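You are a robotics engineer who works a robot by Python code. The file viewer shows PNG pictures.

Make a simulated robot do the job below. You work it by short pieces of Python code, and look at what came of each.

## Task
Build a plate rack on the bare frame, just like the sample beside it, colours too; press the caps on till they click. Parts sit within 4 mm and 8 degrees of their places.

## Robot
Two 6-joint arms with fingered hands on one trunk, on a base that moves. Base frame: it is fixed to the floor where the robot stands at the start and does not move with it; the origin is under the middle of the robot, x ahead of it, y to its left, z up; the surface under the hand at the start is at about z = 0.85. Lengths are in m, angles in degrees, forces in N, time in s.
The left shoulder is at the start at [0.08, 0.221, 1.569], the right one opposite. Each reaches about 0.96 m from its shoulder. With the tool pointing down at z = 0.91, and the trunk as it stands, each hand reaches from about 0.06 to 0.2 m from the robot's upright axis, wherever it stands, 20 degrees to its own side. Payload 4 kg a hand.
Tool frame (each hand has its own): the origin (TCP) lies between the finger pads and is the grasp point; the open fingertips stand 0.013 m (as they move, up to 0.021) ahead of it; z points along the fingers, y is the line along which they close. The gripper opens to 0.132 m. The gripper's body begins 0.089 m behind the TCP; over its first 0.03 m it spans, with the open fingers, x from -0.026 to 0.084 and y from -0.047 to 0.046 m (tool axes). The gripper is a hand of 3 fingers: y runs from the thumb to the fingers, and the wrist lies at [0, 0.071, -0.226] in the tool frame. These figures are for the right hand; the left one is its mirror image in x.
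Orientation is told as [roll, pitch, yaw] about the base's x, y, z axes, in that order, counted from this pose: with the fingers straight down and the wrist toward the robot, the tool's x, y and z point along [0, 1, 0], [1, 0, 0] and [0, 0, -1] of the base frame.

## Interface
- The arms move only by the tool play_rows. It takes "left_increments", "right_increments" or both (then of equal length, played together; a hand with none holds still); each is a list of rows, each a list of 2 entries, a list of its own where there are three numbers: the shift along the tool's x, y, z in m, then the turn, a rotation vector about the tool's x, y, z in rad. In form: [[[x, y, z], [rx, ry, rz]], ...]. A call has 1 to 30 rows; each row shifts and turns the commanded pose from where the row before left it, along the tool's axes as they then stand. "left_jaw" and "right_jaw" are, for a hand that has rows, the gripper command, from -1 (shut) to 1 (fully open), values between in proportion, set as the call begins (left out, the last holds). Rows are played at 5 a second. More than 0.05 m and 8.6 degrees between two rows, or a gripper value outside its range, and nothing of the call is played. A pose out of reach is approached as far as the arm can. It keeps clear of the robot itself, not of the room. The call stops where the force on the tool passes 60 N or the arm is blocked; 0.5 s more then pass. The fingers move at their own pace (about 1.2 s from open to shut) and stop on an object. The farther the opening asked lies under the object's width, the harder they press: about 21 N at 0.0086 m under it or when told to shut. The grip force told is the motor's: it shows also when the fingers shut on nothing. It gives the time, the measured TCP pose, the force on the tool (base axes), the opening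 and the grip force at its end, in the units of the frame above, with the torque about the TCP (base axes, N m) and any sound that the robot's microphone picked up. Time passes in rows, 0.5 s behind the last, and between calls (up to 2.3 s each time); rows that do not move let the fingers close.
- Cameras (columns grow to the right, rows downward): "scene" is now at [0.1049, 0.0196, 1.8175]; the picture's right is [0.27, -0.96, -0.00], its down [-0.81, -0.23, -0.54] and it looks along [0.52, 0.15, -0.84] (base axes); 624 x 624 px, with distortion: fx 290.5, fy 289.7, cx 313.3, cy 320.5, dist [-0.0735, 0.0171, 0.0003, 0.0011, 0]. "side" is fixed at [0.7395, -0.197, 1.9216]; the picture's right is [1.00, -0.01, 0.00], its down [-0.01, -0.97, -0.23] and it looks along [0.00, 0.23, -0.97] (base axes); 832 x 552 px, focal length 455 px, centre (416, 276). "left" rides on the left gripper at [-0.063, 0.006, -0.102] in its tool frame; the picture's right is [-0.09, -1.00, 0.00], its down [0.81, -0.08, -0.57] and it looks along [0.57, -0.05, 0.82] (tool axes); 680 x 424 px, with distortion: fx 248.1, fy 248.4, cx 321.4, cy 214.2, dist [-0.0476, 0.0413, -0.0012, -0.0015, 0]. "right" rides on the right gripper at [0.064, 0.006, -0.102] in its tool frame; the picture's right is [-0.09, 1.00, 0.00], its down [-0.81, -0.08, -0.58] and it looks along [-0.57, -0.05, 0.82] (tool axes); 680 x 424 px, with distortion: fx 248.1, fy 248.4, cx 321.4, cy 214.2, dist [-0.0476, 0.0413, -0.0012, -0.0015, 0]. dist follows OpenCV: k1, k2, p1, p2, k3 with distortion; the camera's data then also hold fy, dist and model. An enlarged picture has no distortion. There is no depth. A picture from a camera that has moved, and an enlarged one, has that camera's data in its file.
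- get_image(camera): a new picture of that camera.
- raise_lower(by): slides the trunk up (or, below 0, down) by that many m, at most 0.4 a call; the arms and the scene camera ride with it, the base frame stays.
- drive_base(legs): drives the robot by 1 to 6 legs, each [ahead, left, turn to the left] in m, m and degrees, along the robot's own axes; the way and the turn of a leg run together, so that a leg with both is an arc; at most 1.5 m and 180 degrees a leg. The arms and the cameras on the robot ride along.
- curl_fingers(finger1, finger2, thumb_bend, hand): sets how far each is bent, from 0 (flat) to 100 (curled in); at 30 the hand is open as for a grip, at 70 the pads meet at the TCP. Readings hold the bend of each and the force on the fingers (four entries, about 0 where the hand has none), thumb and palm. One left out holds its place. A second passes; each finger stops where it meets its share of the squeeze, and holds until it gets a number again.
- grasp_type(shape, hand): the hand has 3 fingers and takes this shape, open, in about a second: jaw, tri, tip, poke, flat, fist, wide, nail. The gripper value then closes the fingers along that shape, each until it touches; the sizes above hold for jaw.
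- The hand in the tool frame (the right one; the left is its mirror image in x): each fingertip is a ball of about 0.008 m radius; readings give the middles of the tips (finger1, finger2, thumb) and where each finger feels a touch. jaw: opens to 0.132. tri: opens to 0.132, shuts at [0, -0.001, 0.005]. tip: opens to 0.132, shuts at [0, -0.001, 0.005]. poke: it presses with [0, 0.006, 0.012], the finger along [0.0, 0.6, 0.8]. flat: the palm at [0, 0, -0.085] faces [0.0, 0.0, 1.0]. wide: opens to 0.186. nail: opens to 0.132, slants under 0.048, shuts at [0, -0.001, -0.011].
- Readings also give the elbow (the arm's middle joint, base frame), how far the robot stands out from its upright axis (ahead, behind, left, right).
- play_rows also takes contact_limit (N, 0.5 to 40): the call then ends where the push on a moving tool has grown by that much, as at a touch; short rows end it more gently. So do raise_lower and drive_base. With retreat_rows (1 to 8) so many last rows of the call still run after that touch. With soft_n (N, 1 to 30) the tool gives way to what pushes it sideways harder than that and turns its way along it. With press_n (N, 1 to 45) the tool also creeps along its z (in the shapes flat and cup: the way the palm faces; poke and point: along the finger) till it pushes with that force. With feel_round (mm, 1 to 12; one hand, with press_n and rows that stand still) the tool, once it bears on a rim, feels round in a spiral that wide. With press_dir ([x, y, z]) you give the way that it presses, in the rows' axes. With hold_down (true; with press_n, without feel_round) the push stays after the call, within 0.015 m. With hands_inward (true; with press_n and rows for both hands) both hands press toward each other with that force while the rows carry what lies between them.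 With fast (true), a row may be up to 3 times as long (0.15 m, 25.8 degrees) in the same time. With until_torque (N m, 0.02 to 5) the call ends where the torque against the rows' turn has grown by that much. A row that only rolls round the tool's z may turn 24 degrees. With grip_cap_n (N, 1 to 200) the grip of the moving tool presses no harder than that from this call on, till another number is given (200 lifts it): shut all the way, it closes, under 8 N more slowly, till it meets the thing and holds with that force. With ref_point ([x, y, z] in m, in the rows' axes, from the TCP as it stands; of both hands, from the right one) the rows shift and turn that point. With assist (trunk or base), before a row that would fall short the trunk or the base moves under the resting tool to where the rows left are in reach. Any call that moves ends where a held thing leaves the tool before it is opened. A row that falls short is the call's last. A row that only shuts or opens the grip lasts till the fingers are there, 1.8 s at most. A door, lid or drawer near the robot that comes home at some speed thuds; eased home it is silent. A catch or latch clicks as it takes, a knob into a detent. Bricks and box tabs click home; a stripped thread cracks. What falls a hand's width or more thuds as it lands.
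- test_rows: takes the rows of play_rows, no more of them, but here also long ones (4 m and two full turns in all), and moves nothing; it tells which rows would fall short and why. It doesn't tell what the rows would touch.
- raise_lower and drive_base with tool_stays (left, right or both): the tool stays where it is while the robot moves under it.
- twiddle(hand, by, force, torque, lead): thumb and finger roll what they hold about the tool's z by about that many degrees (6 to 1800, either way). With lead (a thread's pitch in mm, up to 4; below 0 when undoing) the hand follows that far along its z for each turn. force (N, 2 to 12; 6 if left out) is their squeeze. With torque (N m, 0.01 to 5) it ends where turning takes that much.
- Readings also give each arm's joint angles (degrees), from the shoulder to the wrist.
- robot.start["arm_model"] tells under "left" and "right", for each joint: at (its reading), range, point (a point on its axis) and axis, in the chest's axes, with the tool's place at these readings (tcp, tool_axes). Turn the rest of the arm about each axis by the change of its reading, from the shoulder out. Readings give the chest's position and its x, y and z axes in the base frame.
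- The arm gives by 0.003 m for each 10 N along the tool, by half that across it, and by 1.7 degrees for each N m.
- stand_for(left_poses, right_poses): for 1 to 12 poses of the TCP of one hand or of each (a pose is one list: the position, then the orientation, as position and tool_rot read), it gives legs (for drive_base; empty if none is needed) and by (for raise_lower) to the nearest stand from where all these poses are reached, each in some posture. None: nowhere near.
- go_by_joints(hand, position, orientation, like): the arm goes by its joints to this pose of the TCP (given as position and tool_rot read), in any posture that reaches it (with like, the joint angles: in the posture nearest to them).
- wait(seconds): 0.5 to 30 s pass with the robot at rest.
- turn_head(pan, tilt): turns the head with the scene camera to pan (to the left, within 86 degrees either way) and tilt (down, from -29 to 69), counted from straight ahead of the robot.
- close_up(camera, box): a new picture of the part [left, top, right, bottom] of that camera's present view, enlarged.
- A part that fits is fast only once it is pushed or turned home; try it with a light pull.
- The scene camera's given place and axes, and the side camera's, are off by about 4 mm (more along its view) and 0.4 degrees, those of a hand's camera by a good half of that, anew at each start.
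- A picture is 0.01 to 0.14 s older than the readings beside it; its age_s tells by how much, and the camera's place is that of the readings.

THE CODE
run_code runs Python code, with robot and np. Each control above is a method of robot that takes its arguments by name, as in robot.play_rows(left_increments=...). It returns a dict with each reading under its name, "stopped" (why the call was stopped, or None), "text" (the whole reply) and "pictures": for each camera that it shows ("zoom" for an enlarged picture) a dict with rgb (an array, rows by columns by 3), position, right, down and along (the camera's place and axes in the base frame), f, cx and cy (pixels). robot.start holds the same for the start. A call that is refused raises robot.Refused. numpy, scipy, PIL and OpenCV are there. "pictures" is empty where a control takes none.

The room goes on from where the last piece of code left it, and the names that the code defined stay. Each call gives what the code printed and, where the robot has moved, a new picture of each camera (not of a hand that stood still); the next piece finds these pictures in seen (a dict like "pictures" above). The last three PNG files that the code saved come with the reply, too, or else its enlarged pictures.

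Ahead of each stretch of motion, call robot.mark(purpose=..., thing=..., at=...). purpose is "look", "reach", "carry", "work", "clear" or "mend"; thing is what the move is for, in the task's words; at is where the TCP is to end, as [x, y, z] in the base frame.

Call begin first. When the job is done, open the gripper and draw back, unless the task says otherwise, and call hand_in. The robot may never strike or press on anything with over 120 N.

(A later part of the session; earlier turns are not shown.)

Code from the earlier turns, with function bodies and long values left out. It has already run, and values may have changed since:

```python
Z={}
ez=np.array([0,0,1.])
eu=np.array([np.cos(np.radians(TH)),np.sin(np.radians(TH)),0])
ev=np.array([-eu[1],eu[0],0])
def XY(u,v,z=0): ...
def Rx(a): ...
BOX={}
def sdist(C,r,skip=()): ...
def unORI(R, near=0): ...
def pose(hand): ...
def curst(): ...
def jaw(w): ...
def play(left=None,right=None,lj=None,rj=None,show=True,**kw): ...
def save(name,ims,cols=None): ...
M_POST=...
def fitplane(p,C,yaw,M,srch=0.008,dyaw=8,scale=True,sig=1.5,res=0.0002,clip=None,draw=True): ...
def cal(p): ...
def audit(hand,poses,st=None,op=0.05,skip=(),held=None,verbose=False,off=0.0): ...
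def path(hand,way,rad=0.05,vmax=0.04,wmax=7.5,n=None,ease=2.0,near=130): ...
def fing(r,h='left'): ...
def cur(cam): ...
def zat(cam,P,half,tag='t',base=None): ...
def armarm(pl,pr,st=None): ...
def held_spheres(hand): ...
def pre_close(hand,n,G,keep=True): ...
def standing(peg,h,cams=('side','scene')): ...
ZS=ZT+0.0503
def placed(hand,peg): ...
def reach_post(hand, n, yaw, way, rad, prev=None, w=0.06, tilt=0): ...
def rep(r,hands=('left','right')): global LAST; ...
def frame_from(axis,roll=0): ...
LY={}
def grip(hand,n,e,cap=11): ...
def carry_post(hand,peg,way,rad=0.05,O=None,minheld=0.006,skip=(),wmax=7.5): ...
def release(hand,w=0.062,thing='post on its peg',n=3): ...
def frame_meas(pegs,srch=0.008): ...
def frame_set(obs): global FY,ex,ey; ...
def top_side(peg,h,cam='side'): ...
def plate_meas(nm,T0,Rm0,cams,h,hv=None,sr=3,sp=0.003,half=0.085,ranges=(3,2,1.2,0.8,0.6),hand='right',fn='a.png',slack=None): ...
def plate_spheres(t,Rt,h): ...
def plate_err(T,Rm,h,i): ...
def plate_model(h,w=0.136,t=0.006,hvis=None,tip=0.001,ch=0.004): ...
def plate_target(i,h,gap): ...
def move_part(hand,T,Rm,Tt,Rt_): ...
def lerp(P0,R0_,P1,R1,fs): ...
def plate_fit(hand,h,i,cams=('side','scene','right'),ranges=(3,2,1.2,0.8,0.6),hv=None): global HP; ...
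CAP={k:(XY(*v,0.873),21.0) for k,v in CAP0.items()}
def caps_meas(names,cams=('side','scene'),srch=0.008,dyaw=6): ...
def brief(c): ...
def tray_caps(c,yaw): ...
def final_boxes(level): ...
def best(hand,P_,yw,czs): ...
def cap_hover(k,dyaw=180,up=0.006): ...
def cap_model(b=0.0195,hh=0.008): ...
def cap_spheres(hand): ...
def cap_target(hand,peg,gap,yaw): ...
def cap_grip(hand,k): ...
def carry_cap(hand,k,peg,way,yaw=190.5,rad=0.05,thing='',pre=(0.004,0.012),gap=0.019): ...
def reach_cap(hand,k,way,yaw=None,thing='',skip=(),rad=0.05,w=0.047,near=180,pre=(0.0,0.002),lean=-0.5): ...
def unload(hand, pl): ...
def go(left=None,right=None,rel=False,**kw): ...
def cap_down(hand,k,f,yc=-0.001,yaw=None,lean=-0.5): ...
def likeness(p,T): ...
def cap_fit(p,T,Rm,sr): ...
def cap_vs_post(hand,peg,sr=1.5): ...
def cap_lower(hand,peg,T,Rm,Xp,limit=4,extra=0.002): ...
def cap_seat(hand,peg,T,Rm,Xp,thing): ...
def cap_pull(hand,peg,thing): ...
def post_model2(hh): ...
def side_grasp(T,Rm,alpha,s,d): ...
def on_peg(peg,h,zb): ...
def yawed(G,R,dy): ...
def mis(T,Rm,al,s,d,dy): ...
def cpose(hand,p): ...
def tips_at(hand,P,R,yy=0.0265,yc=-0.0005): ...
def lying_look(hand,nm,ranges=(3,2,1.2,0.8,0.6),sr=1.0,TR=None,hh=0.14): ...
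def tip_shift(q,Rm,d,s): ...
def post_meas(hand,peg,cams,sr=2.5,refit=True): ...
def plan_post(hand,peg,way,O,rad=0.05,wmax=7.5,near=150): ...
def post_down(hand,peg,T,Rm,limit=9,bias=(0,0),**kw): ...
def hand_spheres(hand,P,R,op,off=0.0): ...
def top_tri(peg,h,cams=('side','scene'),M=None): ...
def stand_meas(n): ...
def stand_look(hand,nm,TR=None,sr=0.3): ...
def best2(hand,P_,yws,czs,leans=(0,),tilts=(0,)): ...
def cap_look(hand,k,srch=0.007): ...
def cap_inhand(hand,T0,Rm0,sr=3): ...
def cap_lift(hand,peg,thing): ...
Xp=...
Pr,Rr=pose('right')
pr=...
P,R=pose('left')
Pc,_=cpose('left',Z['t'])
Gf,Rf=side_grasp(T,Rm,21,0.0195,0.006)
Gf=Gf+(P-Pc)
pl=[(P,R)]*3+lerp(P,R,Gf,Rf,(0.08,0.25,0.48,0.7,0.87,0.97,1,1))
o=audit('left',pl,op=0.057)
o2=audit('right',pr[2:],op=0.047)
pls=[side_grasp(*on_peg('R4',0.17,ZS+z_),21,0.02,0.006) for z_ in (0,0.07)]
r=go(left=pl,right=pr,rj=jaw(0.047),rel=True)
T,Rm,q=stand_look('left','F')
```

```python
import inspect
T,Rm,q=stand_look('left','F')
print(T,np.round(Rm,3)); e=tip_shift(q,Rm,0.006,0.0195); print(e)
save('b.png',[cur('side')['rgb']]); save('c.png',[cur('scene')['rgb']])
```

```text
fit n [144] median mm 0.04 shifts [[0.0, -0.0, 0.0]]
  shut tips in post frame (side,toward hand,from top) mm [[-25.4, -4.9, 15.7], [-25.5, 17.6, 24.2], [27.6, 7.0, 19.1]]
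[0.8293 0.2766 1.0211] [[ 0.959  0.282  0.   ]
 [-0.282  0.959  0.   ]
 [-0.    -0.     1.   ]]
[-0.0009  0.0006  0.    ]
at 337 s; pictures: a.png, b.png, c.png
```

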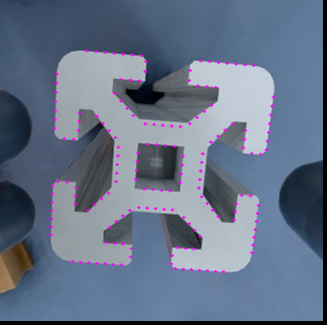

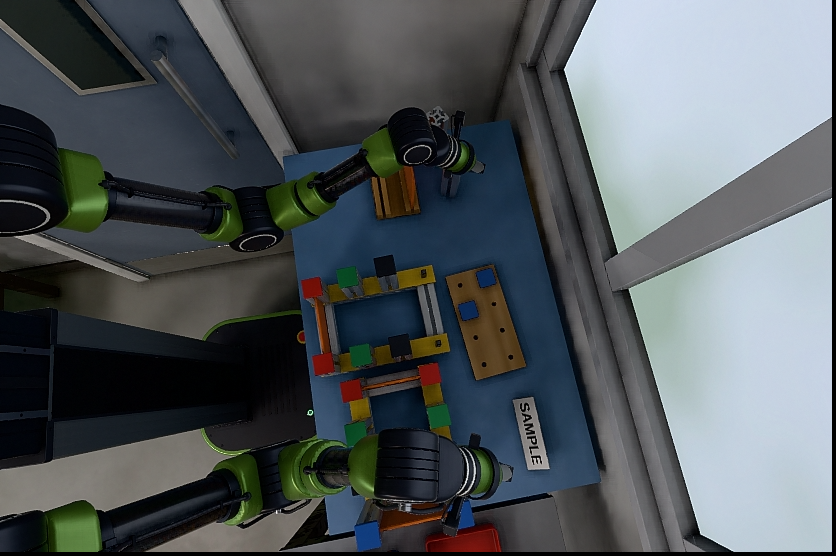

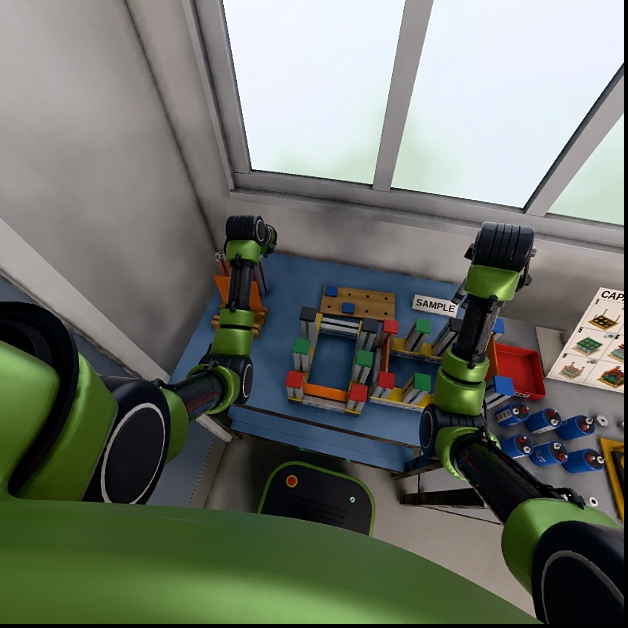

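```python
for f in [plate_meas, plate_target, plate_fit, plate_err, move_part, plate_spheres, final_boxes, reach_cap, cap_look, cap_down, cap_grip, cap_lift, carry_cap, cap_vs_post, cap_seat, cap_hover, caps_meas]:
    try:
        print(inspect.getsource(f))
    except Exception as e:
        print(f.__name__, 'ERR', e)
```

```text
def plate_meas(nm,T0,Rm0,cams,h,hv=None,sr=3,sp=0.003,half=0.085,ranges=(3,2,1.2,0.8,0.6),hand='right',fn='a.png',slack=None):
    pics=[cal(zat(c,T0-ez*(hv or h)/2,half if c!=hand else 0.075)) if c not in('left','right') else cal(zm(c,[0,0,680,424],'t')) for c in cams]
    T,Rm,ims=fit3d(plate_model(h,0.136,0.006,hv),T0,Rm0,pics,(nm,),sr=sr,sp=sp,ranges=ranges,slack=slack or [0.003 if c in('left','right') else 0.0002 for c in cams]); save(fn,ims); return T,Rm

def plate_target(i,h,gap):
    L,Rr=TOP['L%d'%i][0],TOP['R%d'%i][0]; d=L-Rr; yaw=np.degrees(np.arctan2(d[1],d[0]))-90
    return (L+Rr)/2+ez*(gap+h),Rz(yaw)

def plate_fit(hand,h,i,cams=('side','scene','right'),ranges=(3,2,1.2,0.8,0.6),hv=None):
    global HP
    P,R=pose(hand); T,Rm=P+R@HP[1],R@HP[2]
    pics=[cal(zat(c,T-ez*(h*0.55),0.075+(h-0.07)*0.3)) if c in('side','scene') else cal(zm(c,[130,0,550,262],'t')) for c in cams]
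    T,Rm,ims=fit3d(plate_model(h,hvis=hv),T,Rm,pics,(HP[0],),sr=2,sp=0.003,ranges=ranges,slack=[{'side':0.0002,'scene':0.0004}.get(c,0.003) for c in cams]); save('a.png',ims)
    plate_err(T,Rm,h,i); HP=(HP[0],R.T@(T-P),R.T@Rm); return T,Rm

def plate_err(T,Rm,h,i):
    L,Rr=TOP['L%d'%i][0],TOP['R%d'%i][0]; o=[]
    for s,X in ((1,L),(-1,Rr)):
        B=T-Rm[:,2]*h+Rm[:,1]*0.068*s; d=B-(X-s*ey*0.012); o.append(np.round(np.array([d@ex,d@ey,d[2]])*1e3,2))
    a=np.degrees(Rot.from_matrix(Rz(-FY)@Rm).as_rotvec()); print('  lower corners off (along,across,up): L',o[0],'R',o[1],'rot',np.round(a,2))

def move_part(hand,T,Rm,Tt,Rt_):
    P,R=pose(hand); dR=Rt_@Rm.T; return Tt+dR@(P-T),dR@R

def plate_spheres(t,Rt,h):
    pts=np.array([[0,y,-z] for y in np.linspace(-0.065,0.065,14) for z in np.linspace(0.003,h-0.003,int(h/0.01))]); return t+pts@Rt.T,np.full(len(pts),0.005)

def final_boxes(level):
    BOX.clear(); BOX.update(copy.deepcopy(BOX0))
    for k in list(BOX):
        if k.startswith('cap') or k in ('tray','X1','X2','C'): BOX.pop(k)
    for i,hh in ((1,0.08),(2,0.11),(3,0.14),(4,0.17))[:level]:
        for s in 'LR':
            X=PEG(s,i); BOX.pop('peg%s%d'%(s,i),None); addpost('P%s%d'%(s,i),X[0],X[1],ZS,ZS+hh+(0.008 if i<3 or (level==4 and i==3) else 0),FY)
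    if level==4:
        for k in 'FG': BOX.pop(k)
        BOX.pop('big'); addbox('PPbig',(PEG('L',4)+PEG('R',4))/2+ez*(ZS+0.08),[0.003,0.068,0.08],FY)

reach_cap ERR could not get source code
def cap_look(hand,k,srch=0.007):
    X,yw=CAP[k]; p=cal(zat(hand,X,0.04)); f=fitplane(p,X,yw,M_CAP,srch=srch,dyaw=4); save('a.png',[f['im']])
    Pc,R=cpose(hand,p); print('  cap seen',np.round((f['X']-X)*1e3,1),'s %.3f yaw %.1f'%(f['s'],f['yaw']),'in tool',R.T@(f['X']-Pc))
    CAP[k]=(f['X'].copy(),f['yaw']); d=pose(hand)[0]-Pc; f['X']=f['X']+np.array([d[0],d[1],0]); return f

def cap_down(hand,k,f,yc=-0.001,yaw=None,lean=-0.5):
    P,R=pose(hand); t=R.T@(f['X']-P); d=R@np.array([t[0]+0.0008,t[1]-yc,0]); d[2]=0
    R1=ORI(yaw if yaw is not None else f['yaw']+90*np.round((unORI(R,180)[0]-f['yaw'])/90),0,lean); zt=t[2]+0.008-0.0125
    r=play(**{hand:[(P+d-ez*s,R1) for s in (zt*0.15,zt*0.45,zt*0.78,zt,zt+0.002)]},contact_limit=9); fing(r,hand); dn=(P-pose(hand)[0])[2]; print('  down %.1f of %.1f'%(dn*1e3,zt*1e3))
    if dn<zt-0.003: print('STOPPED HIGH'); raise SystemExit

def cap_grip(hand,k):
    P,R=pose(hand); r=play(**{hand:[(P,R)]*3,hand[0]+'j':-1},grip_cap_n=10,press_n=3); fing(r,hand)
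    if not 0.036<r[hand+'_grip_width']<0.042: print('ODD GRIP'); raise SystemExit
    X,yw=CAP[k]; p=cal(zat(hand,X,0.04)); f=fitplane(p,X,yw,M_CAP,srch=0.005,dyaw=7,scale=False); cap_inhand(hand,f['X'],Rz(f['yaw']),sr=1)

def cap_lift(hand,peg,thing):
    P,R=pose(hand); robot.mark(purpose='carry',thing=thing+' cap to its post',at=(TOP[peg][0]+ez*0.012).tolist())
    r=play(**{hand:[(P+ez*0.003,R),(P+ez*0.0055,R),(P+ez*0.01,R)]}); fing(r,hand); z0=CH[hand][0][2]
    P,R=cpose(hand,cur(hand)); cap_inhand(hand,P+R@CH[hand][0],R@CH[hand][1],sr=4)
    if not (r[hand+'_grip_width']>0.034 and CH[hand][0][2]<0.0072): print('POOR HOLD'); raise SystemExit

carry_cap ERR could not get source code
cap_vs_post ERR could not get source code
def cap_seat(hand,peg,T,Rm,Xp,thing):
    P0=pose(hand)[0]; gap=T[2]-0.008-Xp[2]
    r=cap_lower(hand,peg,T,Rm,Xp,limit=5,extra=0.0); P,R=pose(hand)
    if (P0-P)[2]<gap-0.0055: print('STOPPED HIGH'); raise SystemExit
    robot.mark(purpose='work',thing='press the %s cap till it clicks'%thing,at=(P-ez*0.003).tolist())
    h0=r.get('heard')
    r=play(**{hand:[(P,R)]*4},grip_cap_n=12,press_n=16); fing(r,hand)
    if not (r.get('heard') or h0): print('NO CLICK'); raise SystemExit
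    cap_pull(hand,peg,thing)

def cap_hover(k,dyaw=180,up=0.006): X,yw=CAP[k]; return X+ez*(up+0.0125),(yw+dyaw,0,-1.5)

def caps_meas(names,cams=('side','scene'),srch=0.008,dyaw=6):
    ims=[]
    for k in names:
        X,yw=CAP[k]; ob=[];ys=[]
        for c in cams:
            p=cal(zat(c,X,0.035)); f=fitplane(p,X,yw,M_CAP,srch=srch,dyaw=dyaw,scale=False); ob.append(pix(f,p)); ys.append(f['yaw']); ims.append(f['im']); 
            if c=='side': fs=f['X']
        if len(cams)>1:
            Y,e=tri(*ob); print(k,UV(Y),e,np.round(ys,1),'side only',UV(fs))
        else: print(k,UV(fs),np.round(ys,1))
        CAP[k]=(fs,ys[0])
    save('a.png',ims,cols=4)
at 337 s; pictures: none, as the robot has not moved
```

```python
P,R=pose('left')
robot.mark(purpose='reach',thing='tall post (17 cm)',at=(P+e).tolist())
r=play(left=[(P+e,R)]*4,lj=-1,grip_cap_n=13); fing(r,'left')
T,Rm,q=stand_look('left','F',TR=(T,Rm),sr=1); print(T,np.round(Rm,3))
```

```text
Traceback (most recent call last):
  File "code190", line 2, in <module>
    robot.mark(purpose='reach',thing='tall post (17 cm)',at=(P+e).tolist())
                                                               ^
NameError: name 'e' is not defined
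at 337 s; pictures: none, as the robot has not moved
```

```python
e=tip_shift(q,Rm,0.006,0.0195); print(e)
P,R=pose('left')
robot.mark(purpose='reach',thing='tall post (17 cm)',at=(P+e).tolist())
r=play(left=[(P+e,R)]*4,lj=-1,grip_cap_n=13); fing(r,'left')
T,Rm,q=stand_look('left','F',TR=(T,Rm),sr=1); print(T,np.round(Rm,3))
```

```text
[-0.0009  0.0006  0.    ]
t 338.8 stop: None | chest z 1.4289
  left [0.8243 0.2684 1.0051] ori [163.3 -20.7   0. ] F [-0.4, 0.3, 1.2] M [0.03, 0.01, 0.03] w 0.0357 g 13.2 q [ 11  24  92   9 -72 138]
  bend [59.0, 59.0, 59.0] ff [4.9, 4.4, 0.0, 0.0, 9.4, 0.0] tips [[-0.012, 0.0259, 0.0053], [0.0124, 0.0257, 0.0053], [-0.0006, -0.0272, 0.0045]] touch [[-0.0133, 0.0207, 0.005], [0.0107, 0.0198, 0.0048], [-0.0005, -0.0196, 0.0036]]
  fit n [144] median mm 0.05 shifts [[-0.0, 0.0, 0.0]]
  shut tips in post frame (side,toward hand,from top) mm [[-27.3, -5.3, 16.0], [-27.4, 17.2, 24.5], [25.7, 6.6, 19.4]]
[0.8277 0.2771 1.0211] [[ 0.96   0.281 -0.001]
 [-0.281  0.96  -0.   ]
 [ 0.001  0.001  1.   ]]
at 339 s; pictures: scene, left, side, a.png
```

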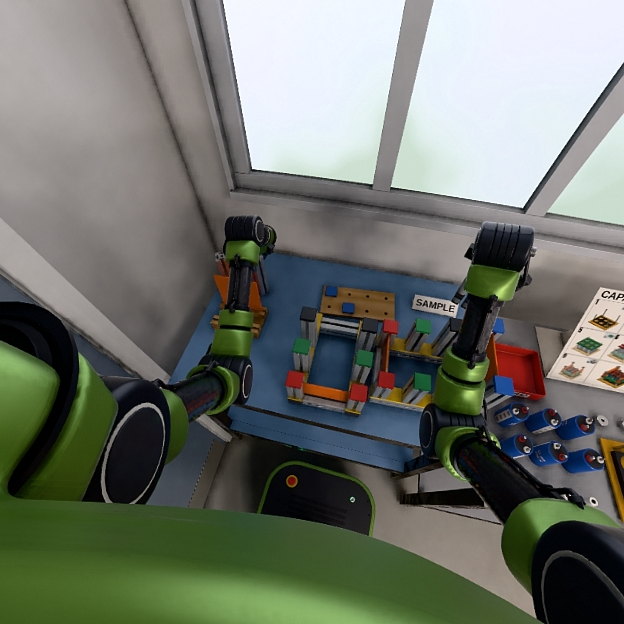

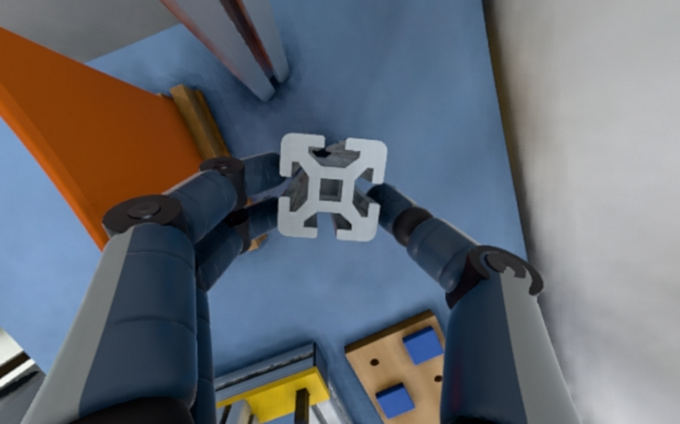

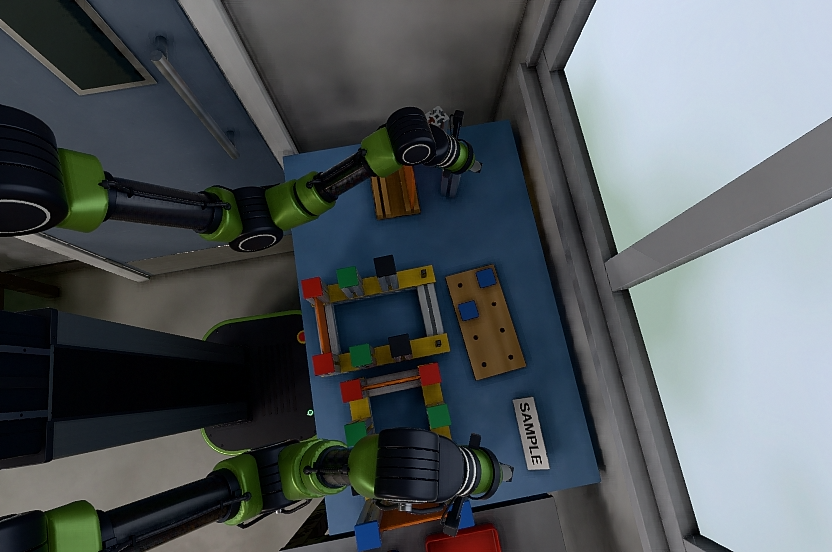

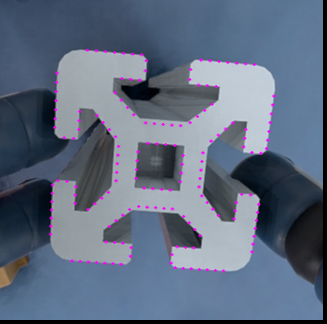

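```python
BOX.pop('F',None)
way=lambda P,Ph,oh:[(P+ez*0.025,(163.3,-20.7,0)),(np.array([P[0]+0.0,P[1]-0.07,Ph[2]+0.012]),(150,-21,0)),(np.array([0.81,0.0,Ph[2]+0.022]),(115,-21,0))]
pl,o,Ph=plan_post('left','R4',way,(100.5,-21,0),rad=0.05,near=150)
print(Ph,len(pl))
for P,R in pl: print(np.round(P,3),np.round(unORI(R,130),1))
```

```text
left {'n': 15, 'bad': [], 'spare': 0.166, 'm': (15, 11, [-13, 26, 112, 28, -100, 123]), 'arm': (0.057, 'PL1', 11), 'hand': (0.037, 'big', 0), 'held': (0.005, 'table', 0)}
  armarm 0.102 [100.1 -20.7  -0. ]
[ 0.7784 -0.1159  1.1027] 16
[0.824 0.268 1.011] [163.3 -20.7   0. ]
[0.824 0.263 1.028] [162.4 -20.7   0. ]
[0.824 0.249 1.053] [159.6 -20.8   0. ]
[0.824 0.227 1.08 ] [155.4 -20.9   0. ]
[0.824 0.2   1.102] [150.5 -21.    0. ]
[0.822 0.168 1.115] [144.7 -21.    0. ]
[0.82  0.134 1.118] [138.6 -21.    0. ]
[0.817 0.099 1.12 ] [132.4 -21.    0. ]
[0.815 0.064 1.121] [126.3 -21.   -0. ]
[0.812 0.029 1.123] [120.3 -21.   -0. ]
[ 0.807 -0.005  1.123] [114.8 -21.   -0. ]
[ 0.799 -0.039  1.123] [110.  -20.9  -0. ]
[ 0.79  -0.073  1.121] [105.6 -20.8  -0. ]
[ 0.783 -0.1    1.117] [102.1 -20.7  -0. ]
[ 0.779 -0.115  1.108] [100.3 -20.7  -0. ]
[ 0.778 -0.116  1.103] [100.1 -20.7  -0. ]
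at 339 s; pictures: none, as the robot has not moved
```

```python
robot.mark(purpose='carry',thing='tall post to the far right peg',at=(Ph-ez*0.046).tolist())
r=go(left=pl); fing(r,'left')
T,Rm=post_meas('left','R4',['left','side','scene'])
```

```text
t 343.5 stop: None | chest z 1.4286
  left [ 0.78   -0.1176  1.101 ] ori [100.  -20.9  -0.4] F [0.3, 0.5, -2.1] M [-0.01, -0.01, 0.02] w 0.0357 g 12.7 q [-22  23 112  28 -98 120]
  bend [59.0, 59.0, 59.0] ff [5.8, 5.7, 0.0, 0.0, 11.6, 0.0] tips [[-0.012, 0.0259, 0.0053], [0.0121, 0.0259, 0.0053], [0.0002, -0.0269, 0.0038]] touch [[-0.012, 0.0202, 0.0057], [0.012, 0.0197, 0.0051], [0.0003, -0.0197, 0.0036]]
  fit n [153] median mm 0.05 shifts [[-0.0, 0.0, 0.0]]
  hand only: in tool [-0.0128 -0.0006 -0.0121] turned [-0.7 -0.4 -0.3]
  fit n [152, 156, 235] median mm 0.06 shifts [[0.0, 1.3, -0.2], [-0.0, -0.0, -0.0], [0.0, 0.0, 0.0]]
  bottom off along/across/up mm [-0.91 -0.85  9.29] rot deg [-0.44  1.02 -0.49]
at 343 s; pictures: scene, left, side, a.png
```

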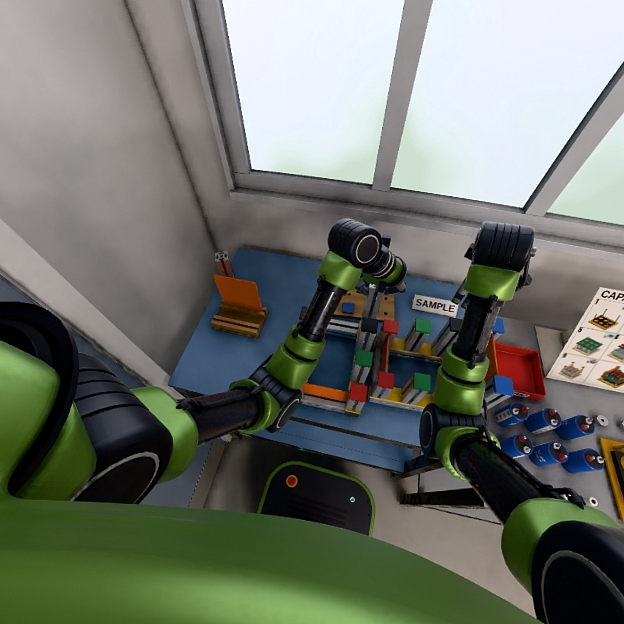

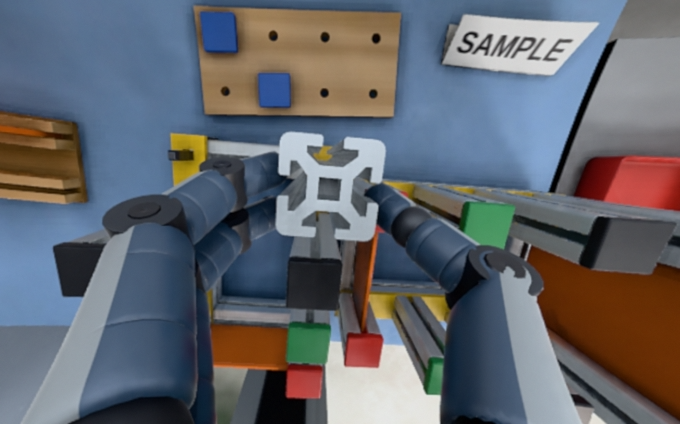

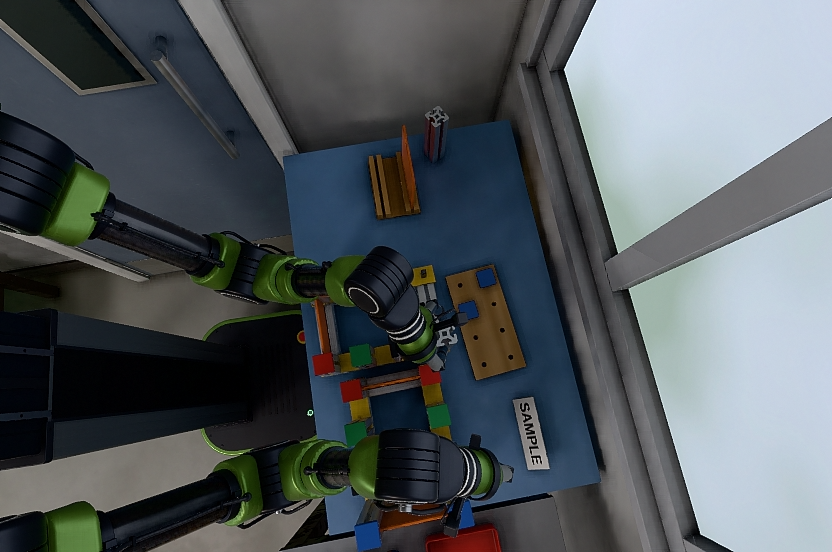

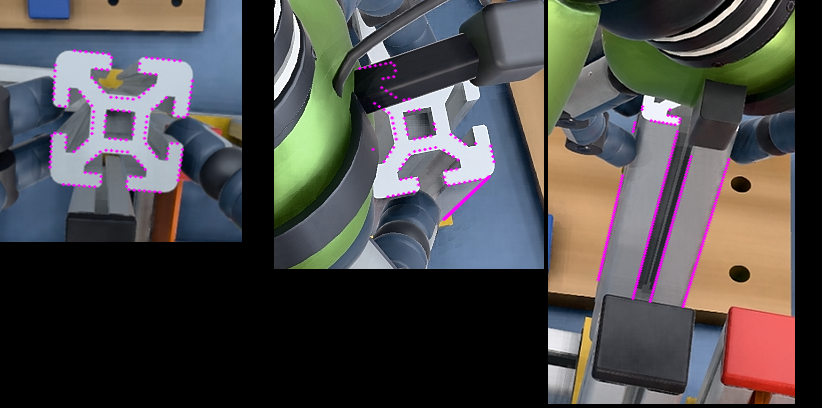

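```python
post_down('left','R4',T,Rm)
```

```text
left {'n': 1, 'bad': [], 'spare': 0.239, 'm': (24, 0, [-22, 19, 108, 27, -91, 117]), 'arm': (0.064, 'PL1', 0), 'hand': (0.034, 'PR3', 0)}
t 346.2 stop: None | chest z 1.4287
  left [ 0.7784 -0.1178  1.0541] ori [100.6 -22.   -0.8] F [0.2, 2.2, 4.9] M [0.09, 0.07, -0.02] w 0.0357 g 12.7 q [-22  18 110  27 -91 117]
  went down 46.8 of 47.1 mm
  bend [59.0, 59.0, 59.0] ff [6.9, 7.3, 0.0, 0.0, 12.2, 0.0] tips [[-0.0122, 0.0249, 0.005], [0.0121, 0.0259, 0.0053], [0.0002, -0.0269, 0.0038]] touch [[-0.0119, 0.0206, 0.0054], [0.0121, 0.0198, 0.0046], [0.0001, -0.0197, 0.004]]
  fit n [150] median mm 0.04 shifts [[0.0, 0.0, 0.0]]
  hand only: in tool [-0.0131 -0.0005 -0.0124] turned [-0.3  0.1 -0.2]
  fit n [151, 155, 137] median mm 0.07 shifts [[0.7, 0.1, -0.0], [-0.0, -0.0, -0.0], [0.0, 0.0, 0.0]]
  bottom off along/across/up mm [  0.37   0.56 -36.95] rot deg [ 0.4  -0.14 -0.06]
at 346 s; pictures: scene, left, side, a.png
```

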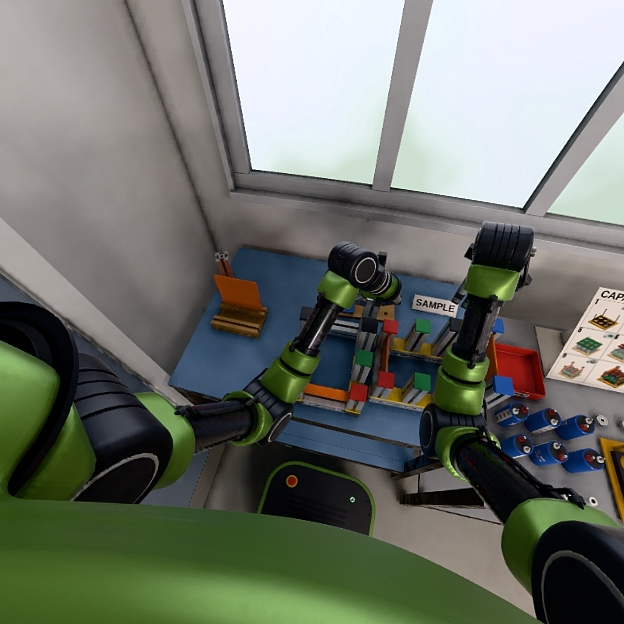

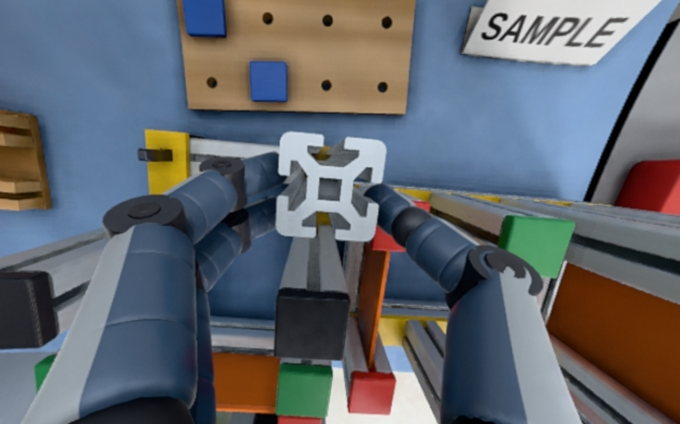

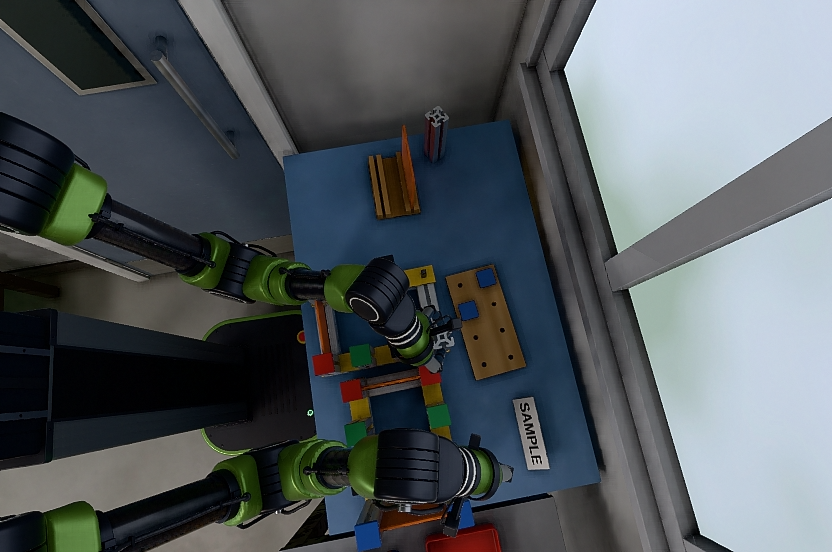

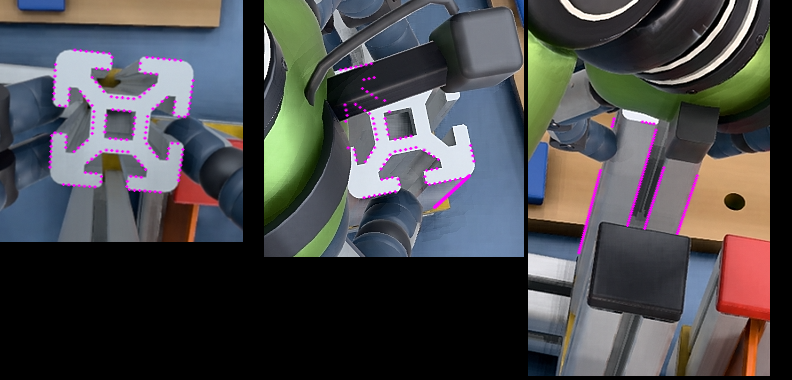

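```python
TG,RG_=LY['G']; p=cal(zat('side',TG,0.04)); yG=np.degrees(np.arctan2(RG_[1,0],RG_[0,0]))
f=fitplane(p,TG,yG,M_POST,srch=0.005,dyaw=4,scale=False); print(f['X'],TG,f['yaw'],yG,f['score']); save('a.png',[f['im']])
Pg,Rg=side_grasp(TG,RG_,21,0.02,0.006); og=tuple(unORI(Rg,126)); print(Pg,og)
P,R=pose('left')
pl=path('left',[(P+ez*0.045,(100.6,-22,0)),(np.array([0.79,0.05,1.115]),(108,-21,0)),(np.array([0.80,0.29,1.10]),(122,-21,0)),(Pg+ez*0.06,og),(Pg+ez*0.04,og)],rad=0.05,vmax=0.045,ease=2.5,near=110)
audit('left',pl[1:],op=0.06); audit('left',[(Pg,Rg)],op=0.06,skip=('G',)); print(len(pl))
for P_,R_ in pl: print(np.round(P_,3),np.round(unORI(R_,130),1))
```

```text
[0.7906 0.3751 1.0212] [0.7907 0.3751 1.0212] -53.943572973209825 -53.94359662815956 5.664585217338361
[0.7845 0.3706 1.0054] (np.float64(126.05640337184042), np.float64(-20.999999999999993), np.float64(0.0))
left {'n': 14, 'bad': [], 'spare': 0.149, 'm': (10, 5, [4, 24, 112, 37, -105, 112]), 'arm': (0.057, 'PL1', 1), 'hand': (0.006, 'PR4', 0)}
left {'n': 1, 'bad': [], 'spare': 0.136, 'm': (23, 0, [30, 29, 84, 41, -92, 90]), 'arm': (0.1, 'handle', 0), 'hand': (0.034, 'big', 0)}
15
[ 0.778 -0.118  1.063] [100.6 -22.   -0.6]
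[ 0.779 -0.109  1.086] [101.  -21.9  -0.2]
[ 0.782 -0.071  1.103] [102.7 -21.7  -0. ]
[ 0.785 -0.028  1.108] [104.6 -21.5   0. ]
[0.788 0.015 1.111] [106.5 -21.2   0. ]
[0.79  0.058 1.113] [108.6 -21.1   0. ]
[0.792 0.1   1.112] [110.9 -21.    0. ]
[0.794 0.143 1.109] [113.4 -21.    0. ]
[0.796 0.186 1.106] [115.9 -21.    0. ]
[0.797 0.229 1.104] [118.4 -21.    0. ]
[0.798 0.272 1.1  ] [120.9 -21.    0. ]
[0.795 0.313 1.089] [123.1 -21.    0. ]
[0.788 0.352 1.072] [125.1 -21.    0. ]
[0.785 0.369 1.054] [126. -21.   0.]
[0.785 0.371 1.045] [126.1 -21.    0. ]
at 346 s; pictures: a.png
```

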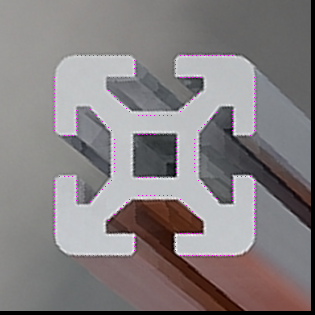

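```python
if release('left',0.060,thing='tall post on the far right peg',n=2):
    P,R=pose('left')
    pl=path('left',[(P+ez*0.062,(100.6,-22,0)),(np.array([0.79,0.05,1.12]),(108,-21,0)),(np.array([0.80,0.29,1.10]),(122,-21,0)),(Pg+ez*0.06,og),(Pg+ez*0.04,og)],rad=0.035,vmax=0.042,ease=3,near=110)
    o=audit('left',pl[2:],op=0.06); print([np.round(p_,3).tolist() for p_,_ in pl[:4]])
    if o['hand'][0]>0.006 and not o['bad']:
        robot.mark(purpose='reach',thing='last tall post (17 cm)',at=Pg.tolist())
        r=go(left=pl,rel=True)
        T,Rm,q=stand_look('left','G')
        save('b.png',[top_side('R4',0.17)])
```

```text
t 348.9 stop: None | chest z 1.4292
  left [ 0.7771 -0.1176  1.0546] ori [100.6 -22.   -0.8] F [0.4, 0.1, -0.6] M [-0.01, -0.02, -0.02] w 0.059 g 0.1 q [-22  18 110  27 -91 117]
  bend [52.0, 52.0, 52.0] ff [0.1, 0.0, 0.1, 0.1, 0.0, 0.0] tips [[-0.0116, 0.0369, 0.0065], [0.0124, 0.0373, 0.005], [-0.0005, -0.0388, 0.0036]] touch None
  free
left {'n': 15, 'bad': [], 'spare': 0.149, 'm': (10, 4, [-1, 24, 113, 36, -105, 114]), 'arm': (0.057, 'PL1', 1), 'hand': (0.015, 'G', 14)}
[[0.777, -0.118, 1.061], [0.777, -0.118, 1.081], [0.778, -0.105, 1.111], [0.781, -0.067, 1.118]]
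t 353.4 stop: None | chest z 1.4291
  left [0.785  0.3723 1.0397] ori [126.1 -20.7   0. ] F [-0.5, 0.8, 0.2] M [0.01, 0.01, 0.03] w 0.0592 g 0.0 q [ 30  31  88  41 -96  94]
  fit n [144] median mm 0.04 shifts [[0.0, 0.0, 0.0]]
  shut tips in post frame (side,toward hand,from top) mm [[-26.8, -7.0, -19.8], [-26.8, 15.5, -11.3], [26.2, 4.6, -16.4]]
R4 side off along/across [-0.02  0.55] yaw 0.17 score 6.12
at 353 s; pictures: scene, left, side, a.png, b.png
```

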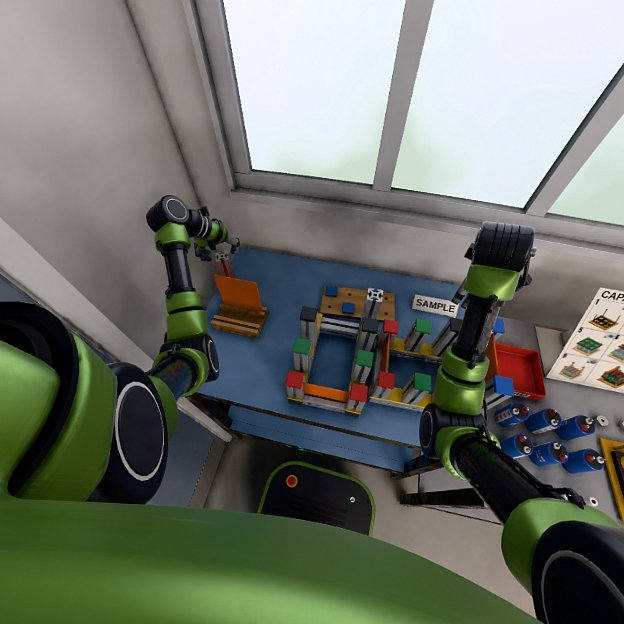

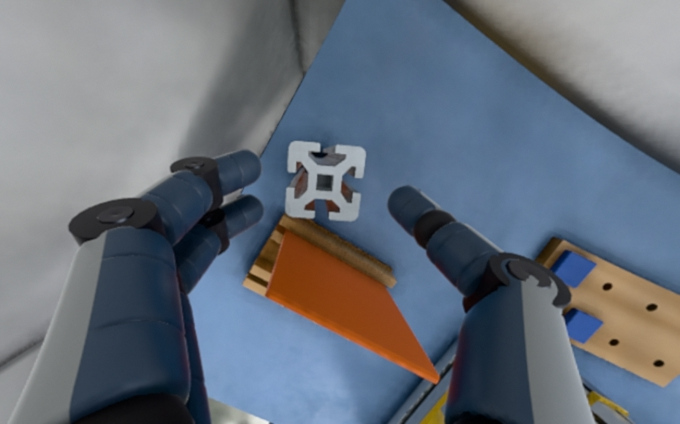

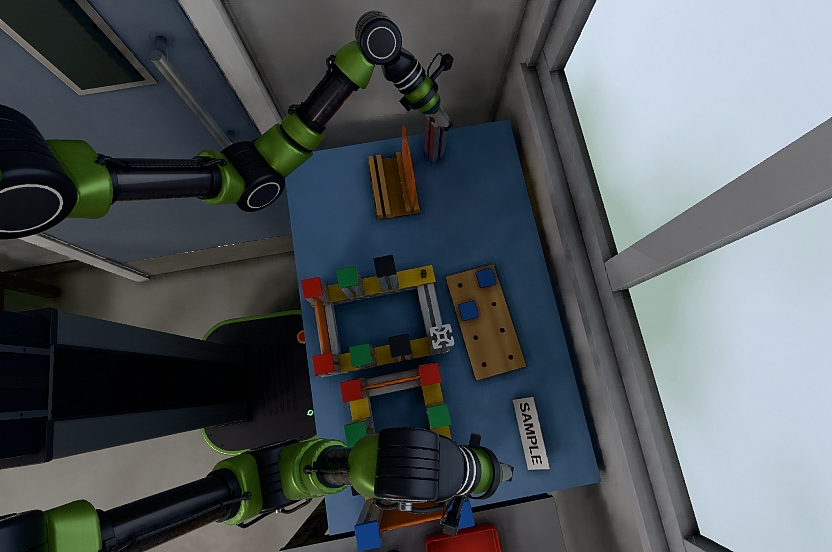

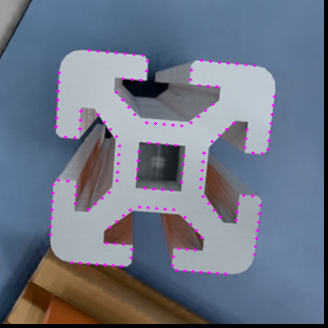

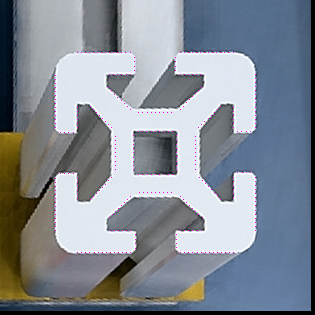

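```python
sh=tip_shift(q,Rm,0.0062,0.0195); print(sh); P,R=pose('left')
pl=[(P+np.array([sh[0],sh[1],0])*min(1,s*2)+ez*sh[2]*s,R) for s in (0.2,0.55,0.85,1.0)]
r=go(left=pl); fing(r)
T,Rm,q=stand_look('left','G',TR=(T,Rm))
sh=tip_shift(q,Rm,0.0062,0.0195); print(sh)
if np.abs(sh).max()<0.003 and max(r['left_finger forces'])<0.8:
    P,R=pose('left'); r=play(left=[(P+sh,R)]*4,lj=-1,grip_cap_n=13); fing(r,'left')
    T,Rm,q=stand_look('left','G',TR=(T,Rm),sr=1); print(T,np.round(Rm,3))
```

```text
[-0.0014 -0.0014 -0.0355]
t 354.6 stop: None | chest z 1.4291
  left [0.7845 0.3694 1.0053] ori [126.2 -20.6   0.1] F [-0.9, 0.8, -0.7] M [0.01, -0.04, 0.03] w 0.0592 g 0.1 q [ 30  29  85  41 -93  91]
  bend [52.0, 52.0, 52.0] ff [0.0, 0.0, 0.0, 0.1, 0.1, 0.0] tips [[-0.0116, 0.0369, 0.0065], [0.0124, 0.0373, 0.005], [-0.0005, -0.0388, 0.0036]] touch None
  fit n [144] median mm 0.03 shifts [[-0.0, 0.0, 0.0]]
  shut tips in post frame (side,toward hand,from top) mm [[-25.8, -5.0, 14.1], [-25.8, 17.5, 22.5], [27.2, 6.5, 17.3]]
[-0.0004  0.0006 -0.0017]
t 355.9 stop: None | chest z 1.429
  left [0.7834 0.3708 1.004 ] ori [126.2 -20.6   0.1] F [-0.3, 0.0, -0.4] M [-0.01, -0.02, 0.02] w 0.0366 g 13.0 q [ 30  28  85  41 -93  90]
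  bend [59.0, 59.0, 59.0] ff [3.4, 2.9, 0.1, 0.0, 6.1, 0.0] tips [[-0.0115, 0.0261, 0.0049], [0.0124, 0.0266, 0.005], [-0.0001, -0.0271, 0.0045]] touch [[-0.0119, 0.0189, 0.0061], [0.0117, 0.02, 0.0057], [0.0003, -0.0199, 0.004]]
  fit n [144] median mm 0.04 shifts [[-0.0, 0.0, 0.0]]
  shut tips in post frame (side,toward hand,from top) mm [[-27.2, -4.2, 16.0], [-27.2, 18.3, 24.5], [25.8, 7.4, 19.2]]
[0.7916 0.375  1.0211] [[ 0.59   0.807  0.   ]
 [-0.807  0.59   0.   ]
 [-0.    -0.     1.   ]]
at 356 s; pictures: scene, left, side, a.png
```

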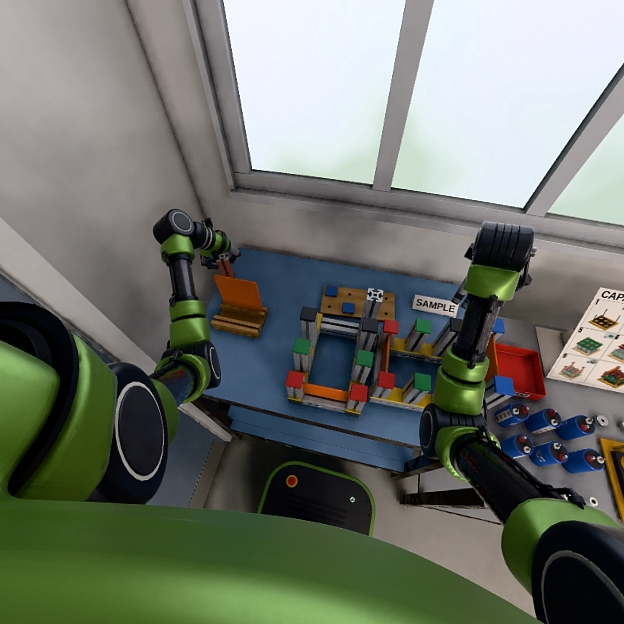

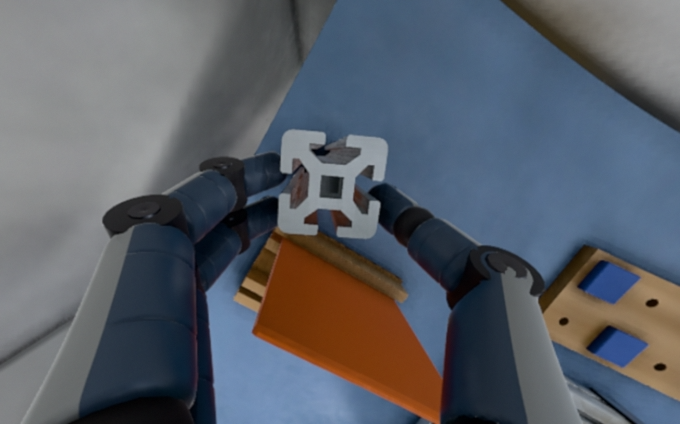

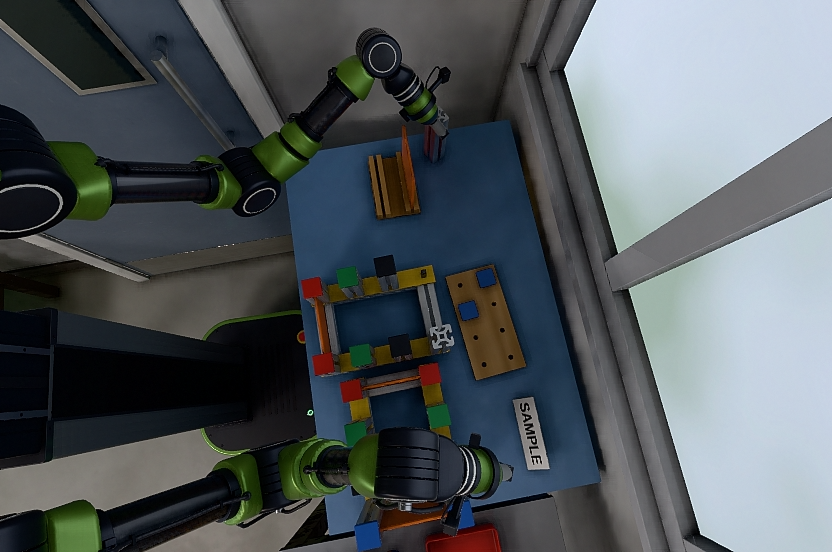

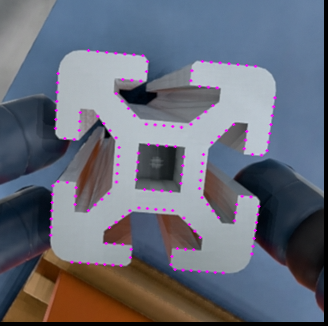

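```python
BOX.pop('G',None)
way=lambda P,Ph,oh:[(P+ez*0.028+np.array([0.003,0,0]),(126.2,-20.6,0)),(np.array([0.803,0.30,Ph[2]+0.008]),(119,-21,0)),(np.array([0.797,0.16,Ph[2]+0.02]),(108,-21,0))]
pl,o,Ph=plan_post('left','L4',way,(100.5,-21,0),rad=0.05,near=110)
hs=held_spheres('left')
for P,R in pl: print(np.round(P,3),np.round(unORI(R,130),1),sdist(P+hs[0]@R.T,hs[1],('table',)))
ok=not o['bad'] and o['hand'][0]>0.02 and o['m'][0]>5 and min(sdist(P+hs[0]@R.T,hs[1],('table',))[0] for P,R in pl[:-1])>0.01
print(ok)
if ok:
    robot.mark(purpose='carry',thing='tall post to the far left peg',at=(Ph-ez*0.046).tolist())
    r=go(left=pl); fing(r,'left')
    T,Rm=post_meas('left','L4',['left','side','scene'])
```

```text
left {'n': 14, 'bad': [], 'spare': 0.137, 'm': (5, 10, [7, 25, 113, 43, -110, 108]), 'arm': (0.071, 'PL1', 12), 'hand': (0.032, 'big', 0), 'held': (0.004, 'table', 0)}
  armarm 0.254 [100.6 -20.6   0.1]
[0.784 0.371 1.01 ] [126.2 -20.6   0.1] (0.033, 'holder')
[0.786 0.367 1.026] [125.8 -20.6   0. ] (0.035, 'holder')
[0.79  0.353 1.05 ] [124.4 -20.7   0. ] (0.039, 'holder')
[0.795 0.332 1.075] [122.3 -20.8   0. ] (0.054, 'holder')
[0.8   0.307 1.097] [119.8 -20.9   0. ] (0.056, 'big')
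[0.801 0.276 1.11 ] [117.2 -21.    0. ] (0.053, 'big')
[0.801 0.243 1.116] [114.5 -21.    0. ] (0.048, 'big')
[0.799 0.21  1.119] [111.9 -21.    0. ] (0.043, 'big')
[0.796 0.176 1.121] [109.4 -21.    0. ] (0.052, 'big')
[0.788 0.144 1.122] [107.1 -20.9   0. ] (0.072, 'big')
[0.777 0.112 1.121] [105.  -20.8   0. ] (0.055, 'pegL4')
[0.765 0.081 1.12 ] [103.1 -20.7   0.1] (0.031, 'pegL4')
[0.754 0.055 1.116] [101.4 -20.7   0.1] (0.023, 'pegL4')
[0.749 0.042 1.108] [100.6 -20.6   0.1] (0.017, 'pegL4')
[0.748 0.041 1.103] [100.6 -20.6   0.1] (0.013, 'pegL4')
False
at 356 s; pictures: none, as the robot has not moved
```

```python
way=lambda P,Ph,oh:[(P+ez*0.028+np.array([0.003,0,0]),(126.2,-20.6,0)),(np.array([0.803,0.30,Ph[2]-0.02]),(120,-21,0)),(np.array([0.797,0.16,Ph[2]+0.01]),(110,-21,0))]
pl,o,Ph=plan_post('left','L4',way,(100.5,-21,0),rad=0.05,near=110)
hc=[sdist(P+hs[0]@R.T,hs[1],('table',)) for P,R in pl]; print(hc)
ok=not o['bad'] and o['hand'][0]>0.02 and o['m'][0]>=5 and min(hc[:-1])[0]>0.01
if ok:
    robot.mark(purpose='carry',thing='tall post to the far left peg',at=(Ph-ez*0.046).tolist())
    r=go(left=pl); fing(r,'left')
    T,Rm=post_meas('left','L4',['left','side','scene'])
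```

```text
left {'n': 13, 'bad': [], 'spare': 0.137, 'm': (5, 10, [4, 23, 116, 42, -110, 110]), 'arm': (0.071, 'PL1', 11), 'hand': (0.033, 'big', 0), 'held': (0.004, 'table', 0)}
  armarm 0.254 [100.6 -20.6   0.1]
[(0.033, 'holder'), (0.035, 'holder'), (0.04, 'holder'), (0.051, 'holder'), (0.054, 'big'), (0.05, 'big'), (0.043, 'big'), (0.049, 'big'), (0.068, 'big'), (0.056, 'pegL4'), (0.03, 'pegL4'), (0.022, 'pegL4'), (0.017, 'pegL4'), (0.013, 'pegL4')]
t 359.7 stop: None | chest z 1.4287
  left [0.7469 0.039  1.1029] ori [100.6 -20.6  -0.1] F [-0.1, 0.3, -2.3] M [0.01, 0.03, 0.02] w 0.0356 g 13.0 q [  -1   18  120   41 -109  111]
  bend [59.0, 59.0, 59.0] ff [5.8, 5.7, 0.1, 0.0, 11.7, 0.1] tips [[-0.0122, 0.0245, 0.0054], [0.0124, 0.0266, 0.005], [0.0001, -0.0261, 0.0045]] touch [[-0.0122, 0.0201, 0.0056], [0.0118, 0.0201, 0.0051], [0.0, -0.0203, 0.0036]]
  fit n [151] median mm 0.05 shifts [[0.0, 0.0, 0.0]]
  hand only: in tool [-0.0142 -0.0011 -0.0113] turned [-0.8 -0.3 -0.6]
  fit n [151, 310, 373] median mm 0.11 shifts [[1.1, 0.4, -0.3], [-0.0, 0.1, 0.0], [-0.0, -0.1, -0.0]]
  bottom off along/across/up mm [-5.07 -2.03 11.9 ] rot deg [-0.23  1.66 -0.45]
at 360 s; pictures: scene, left, side, a.png
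```

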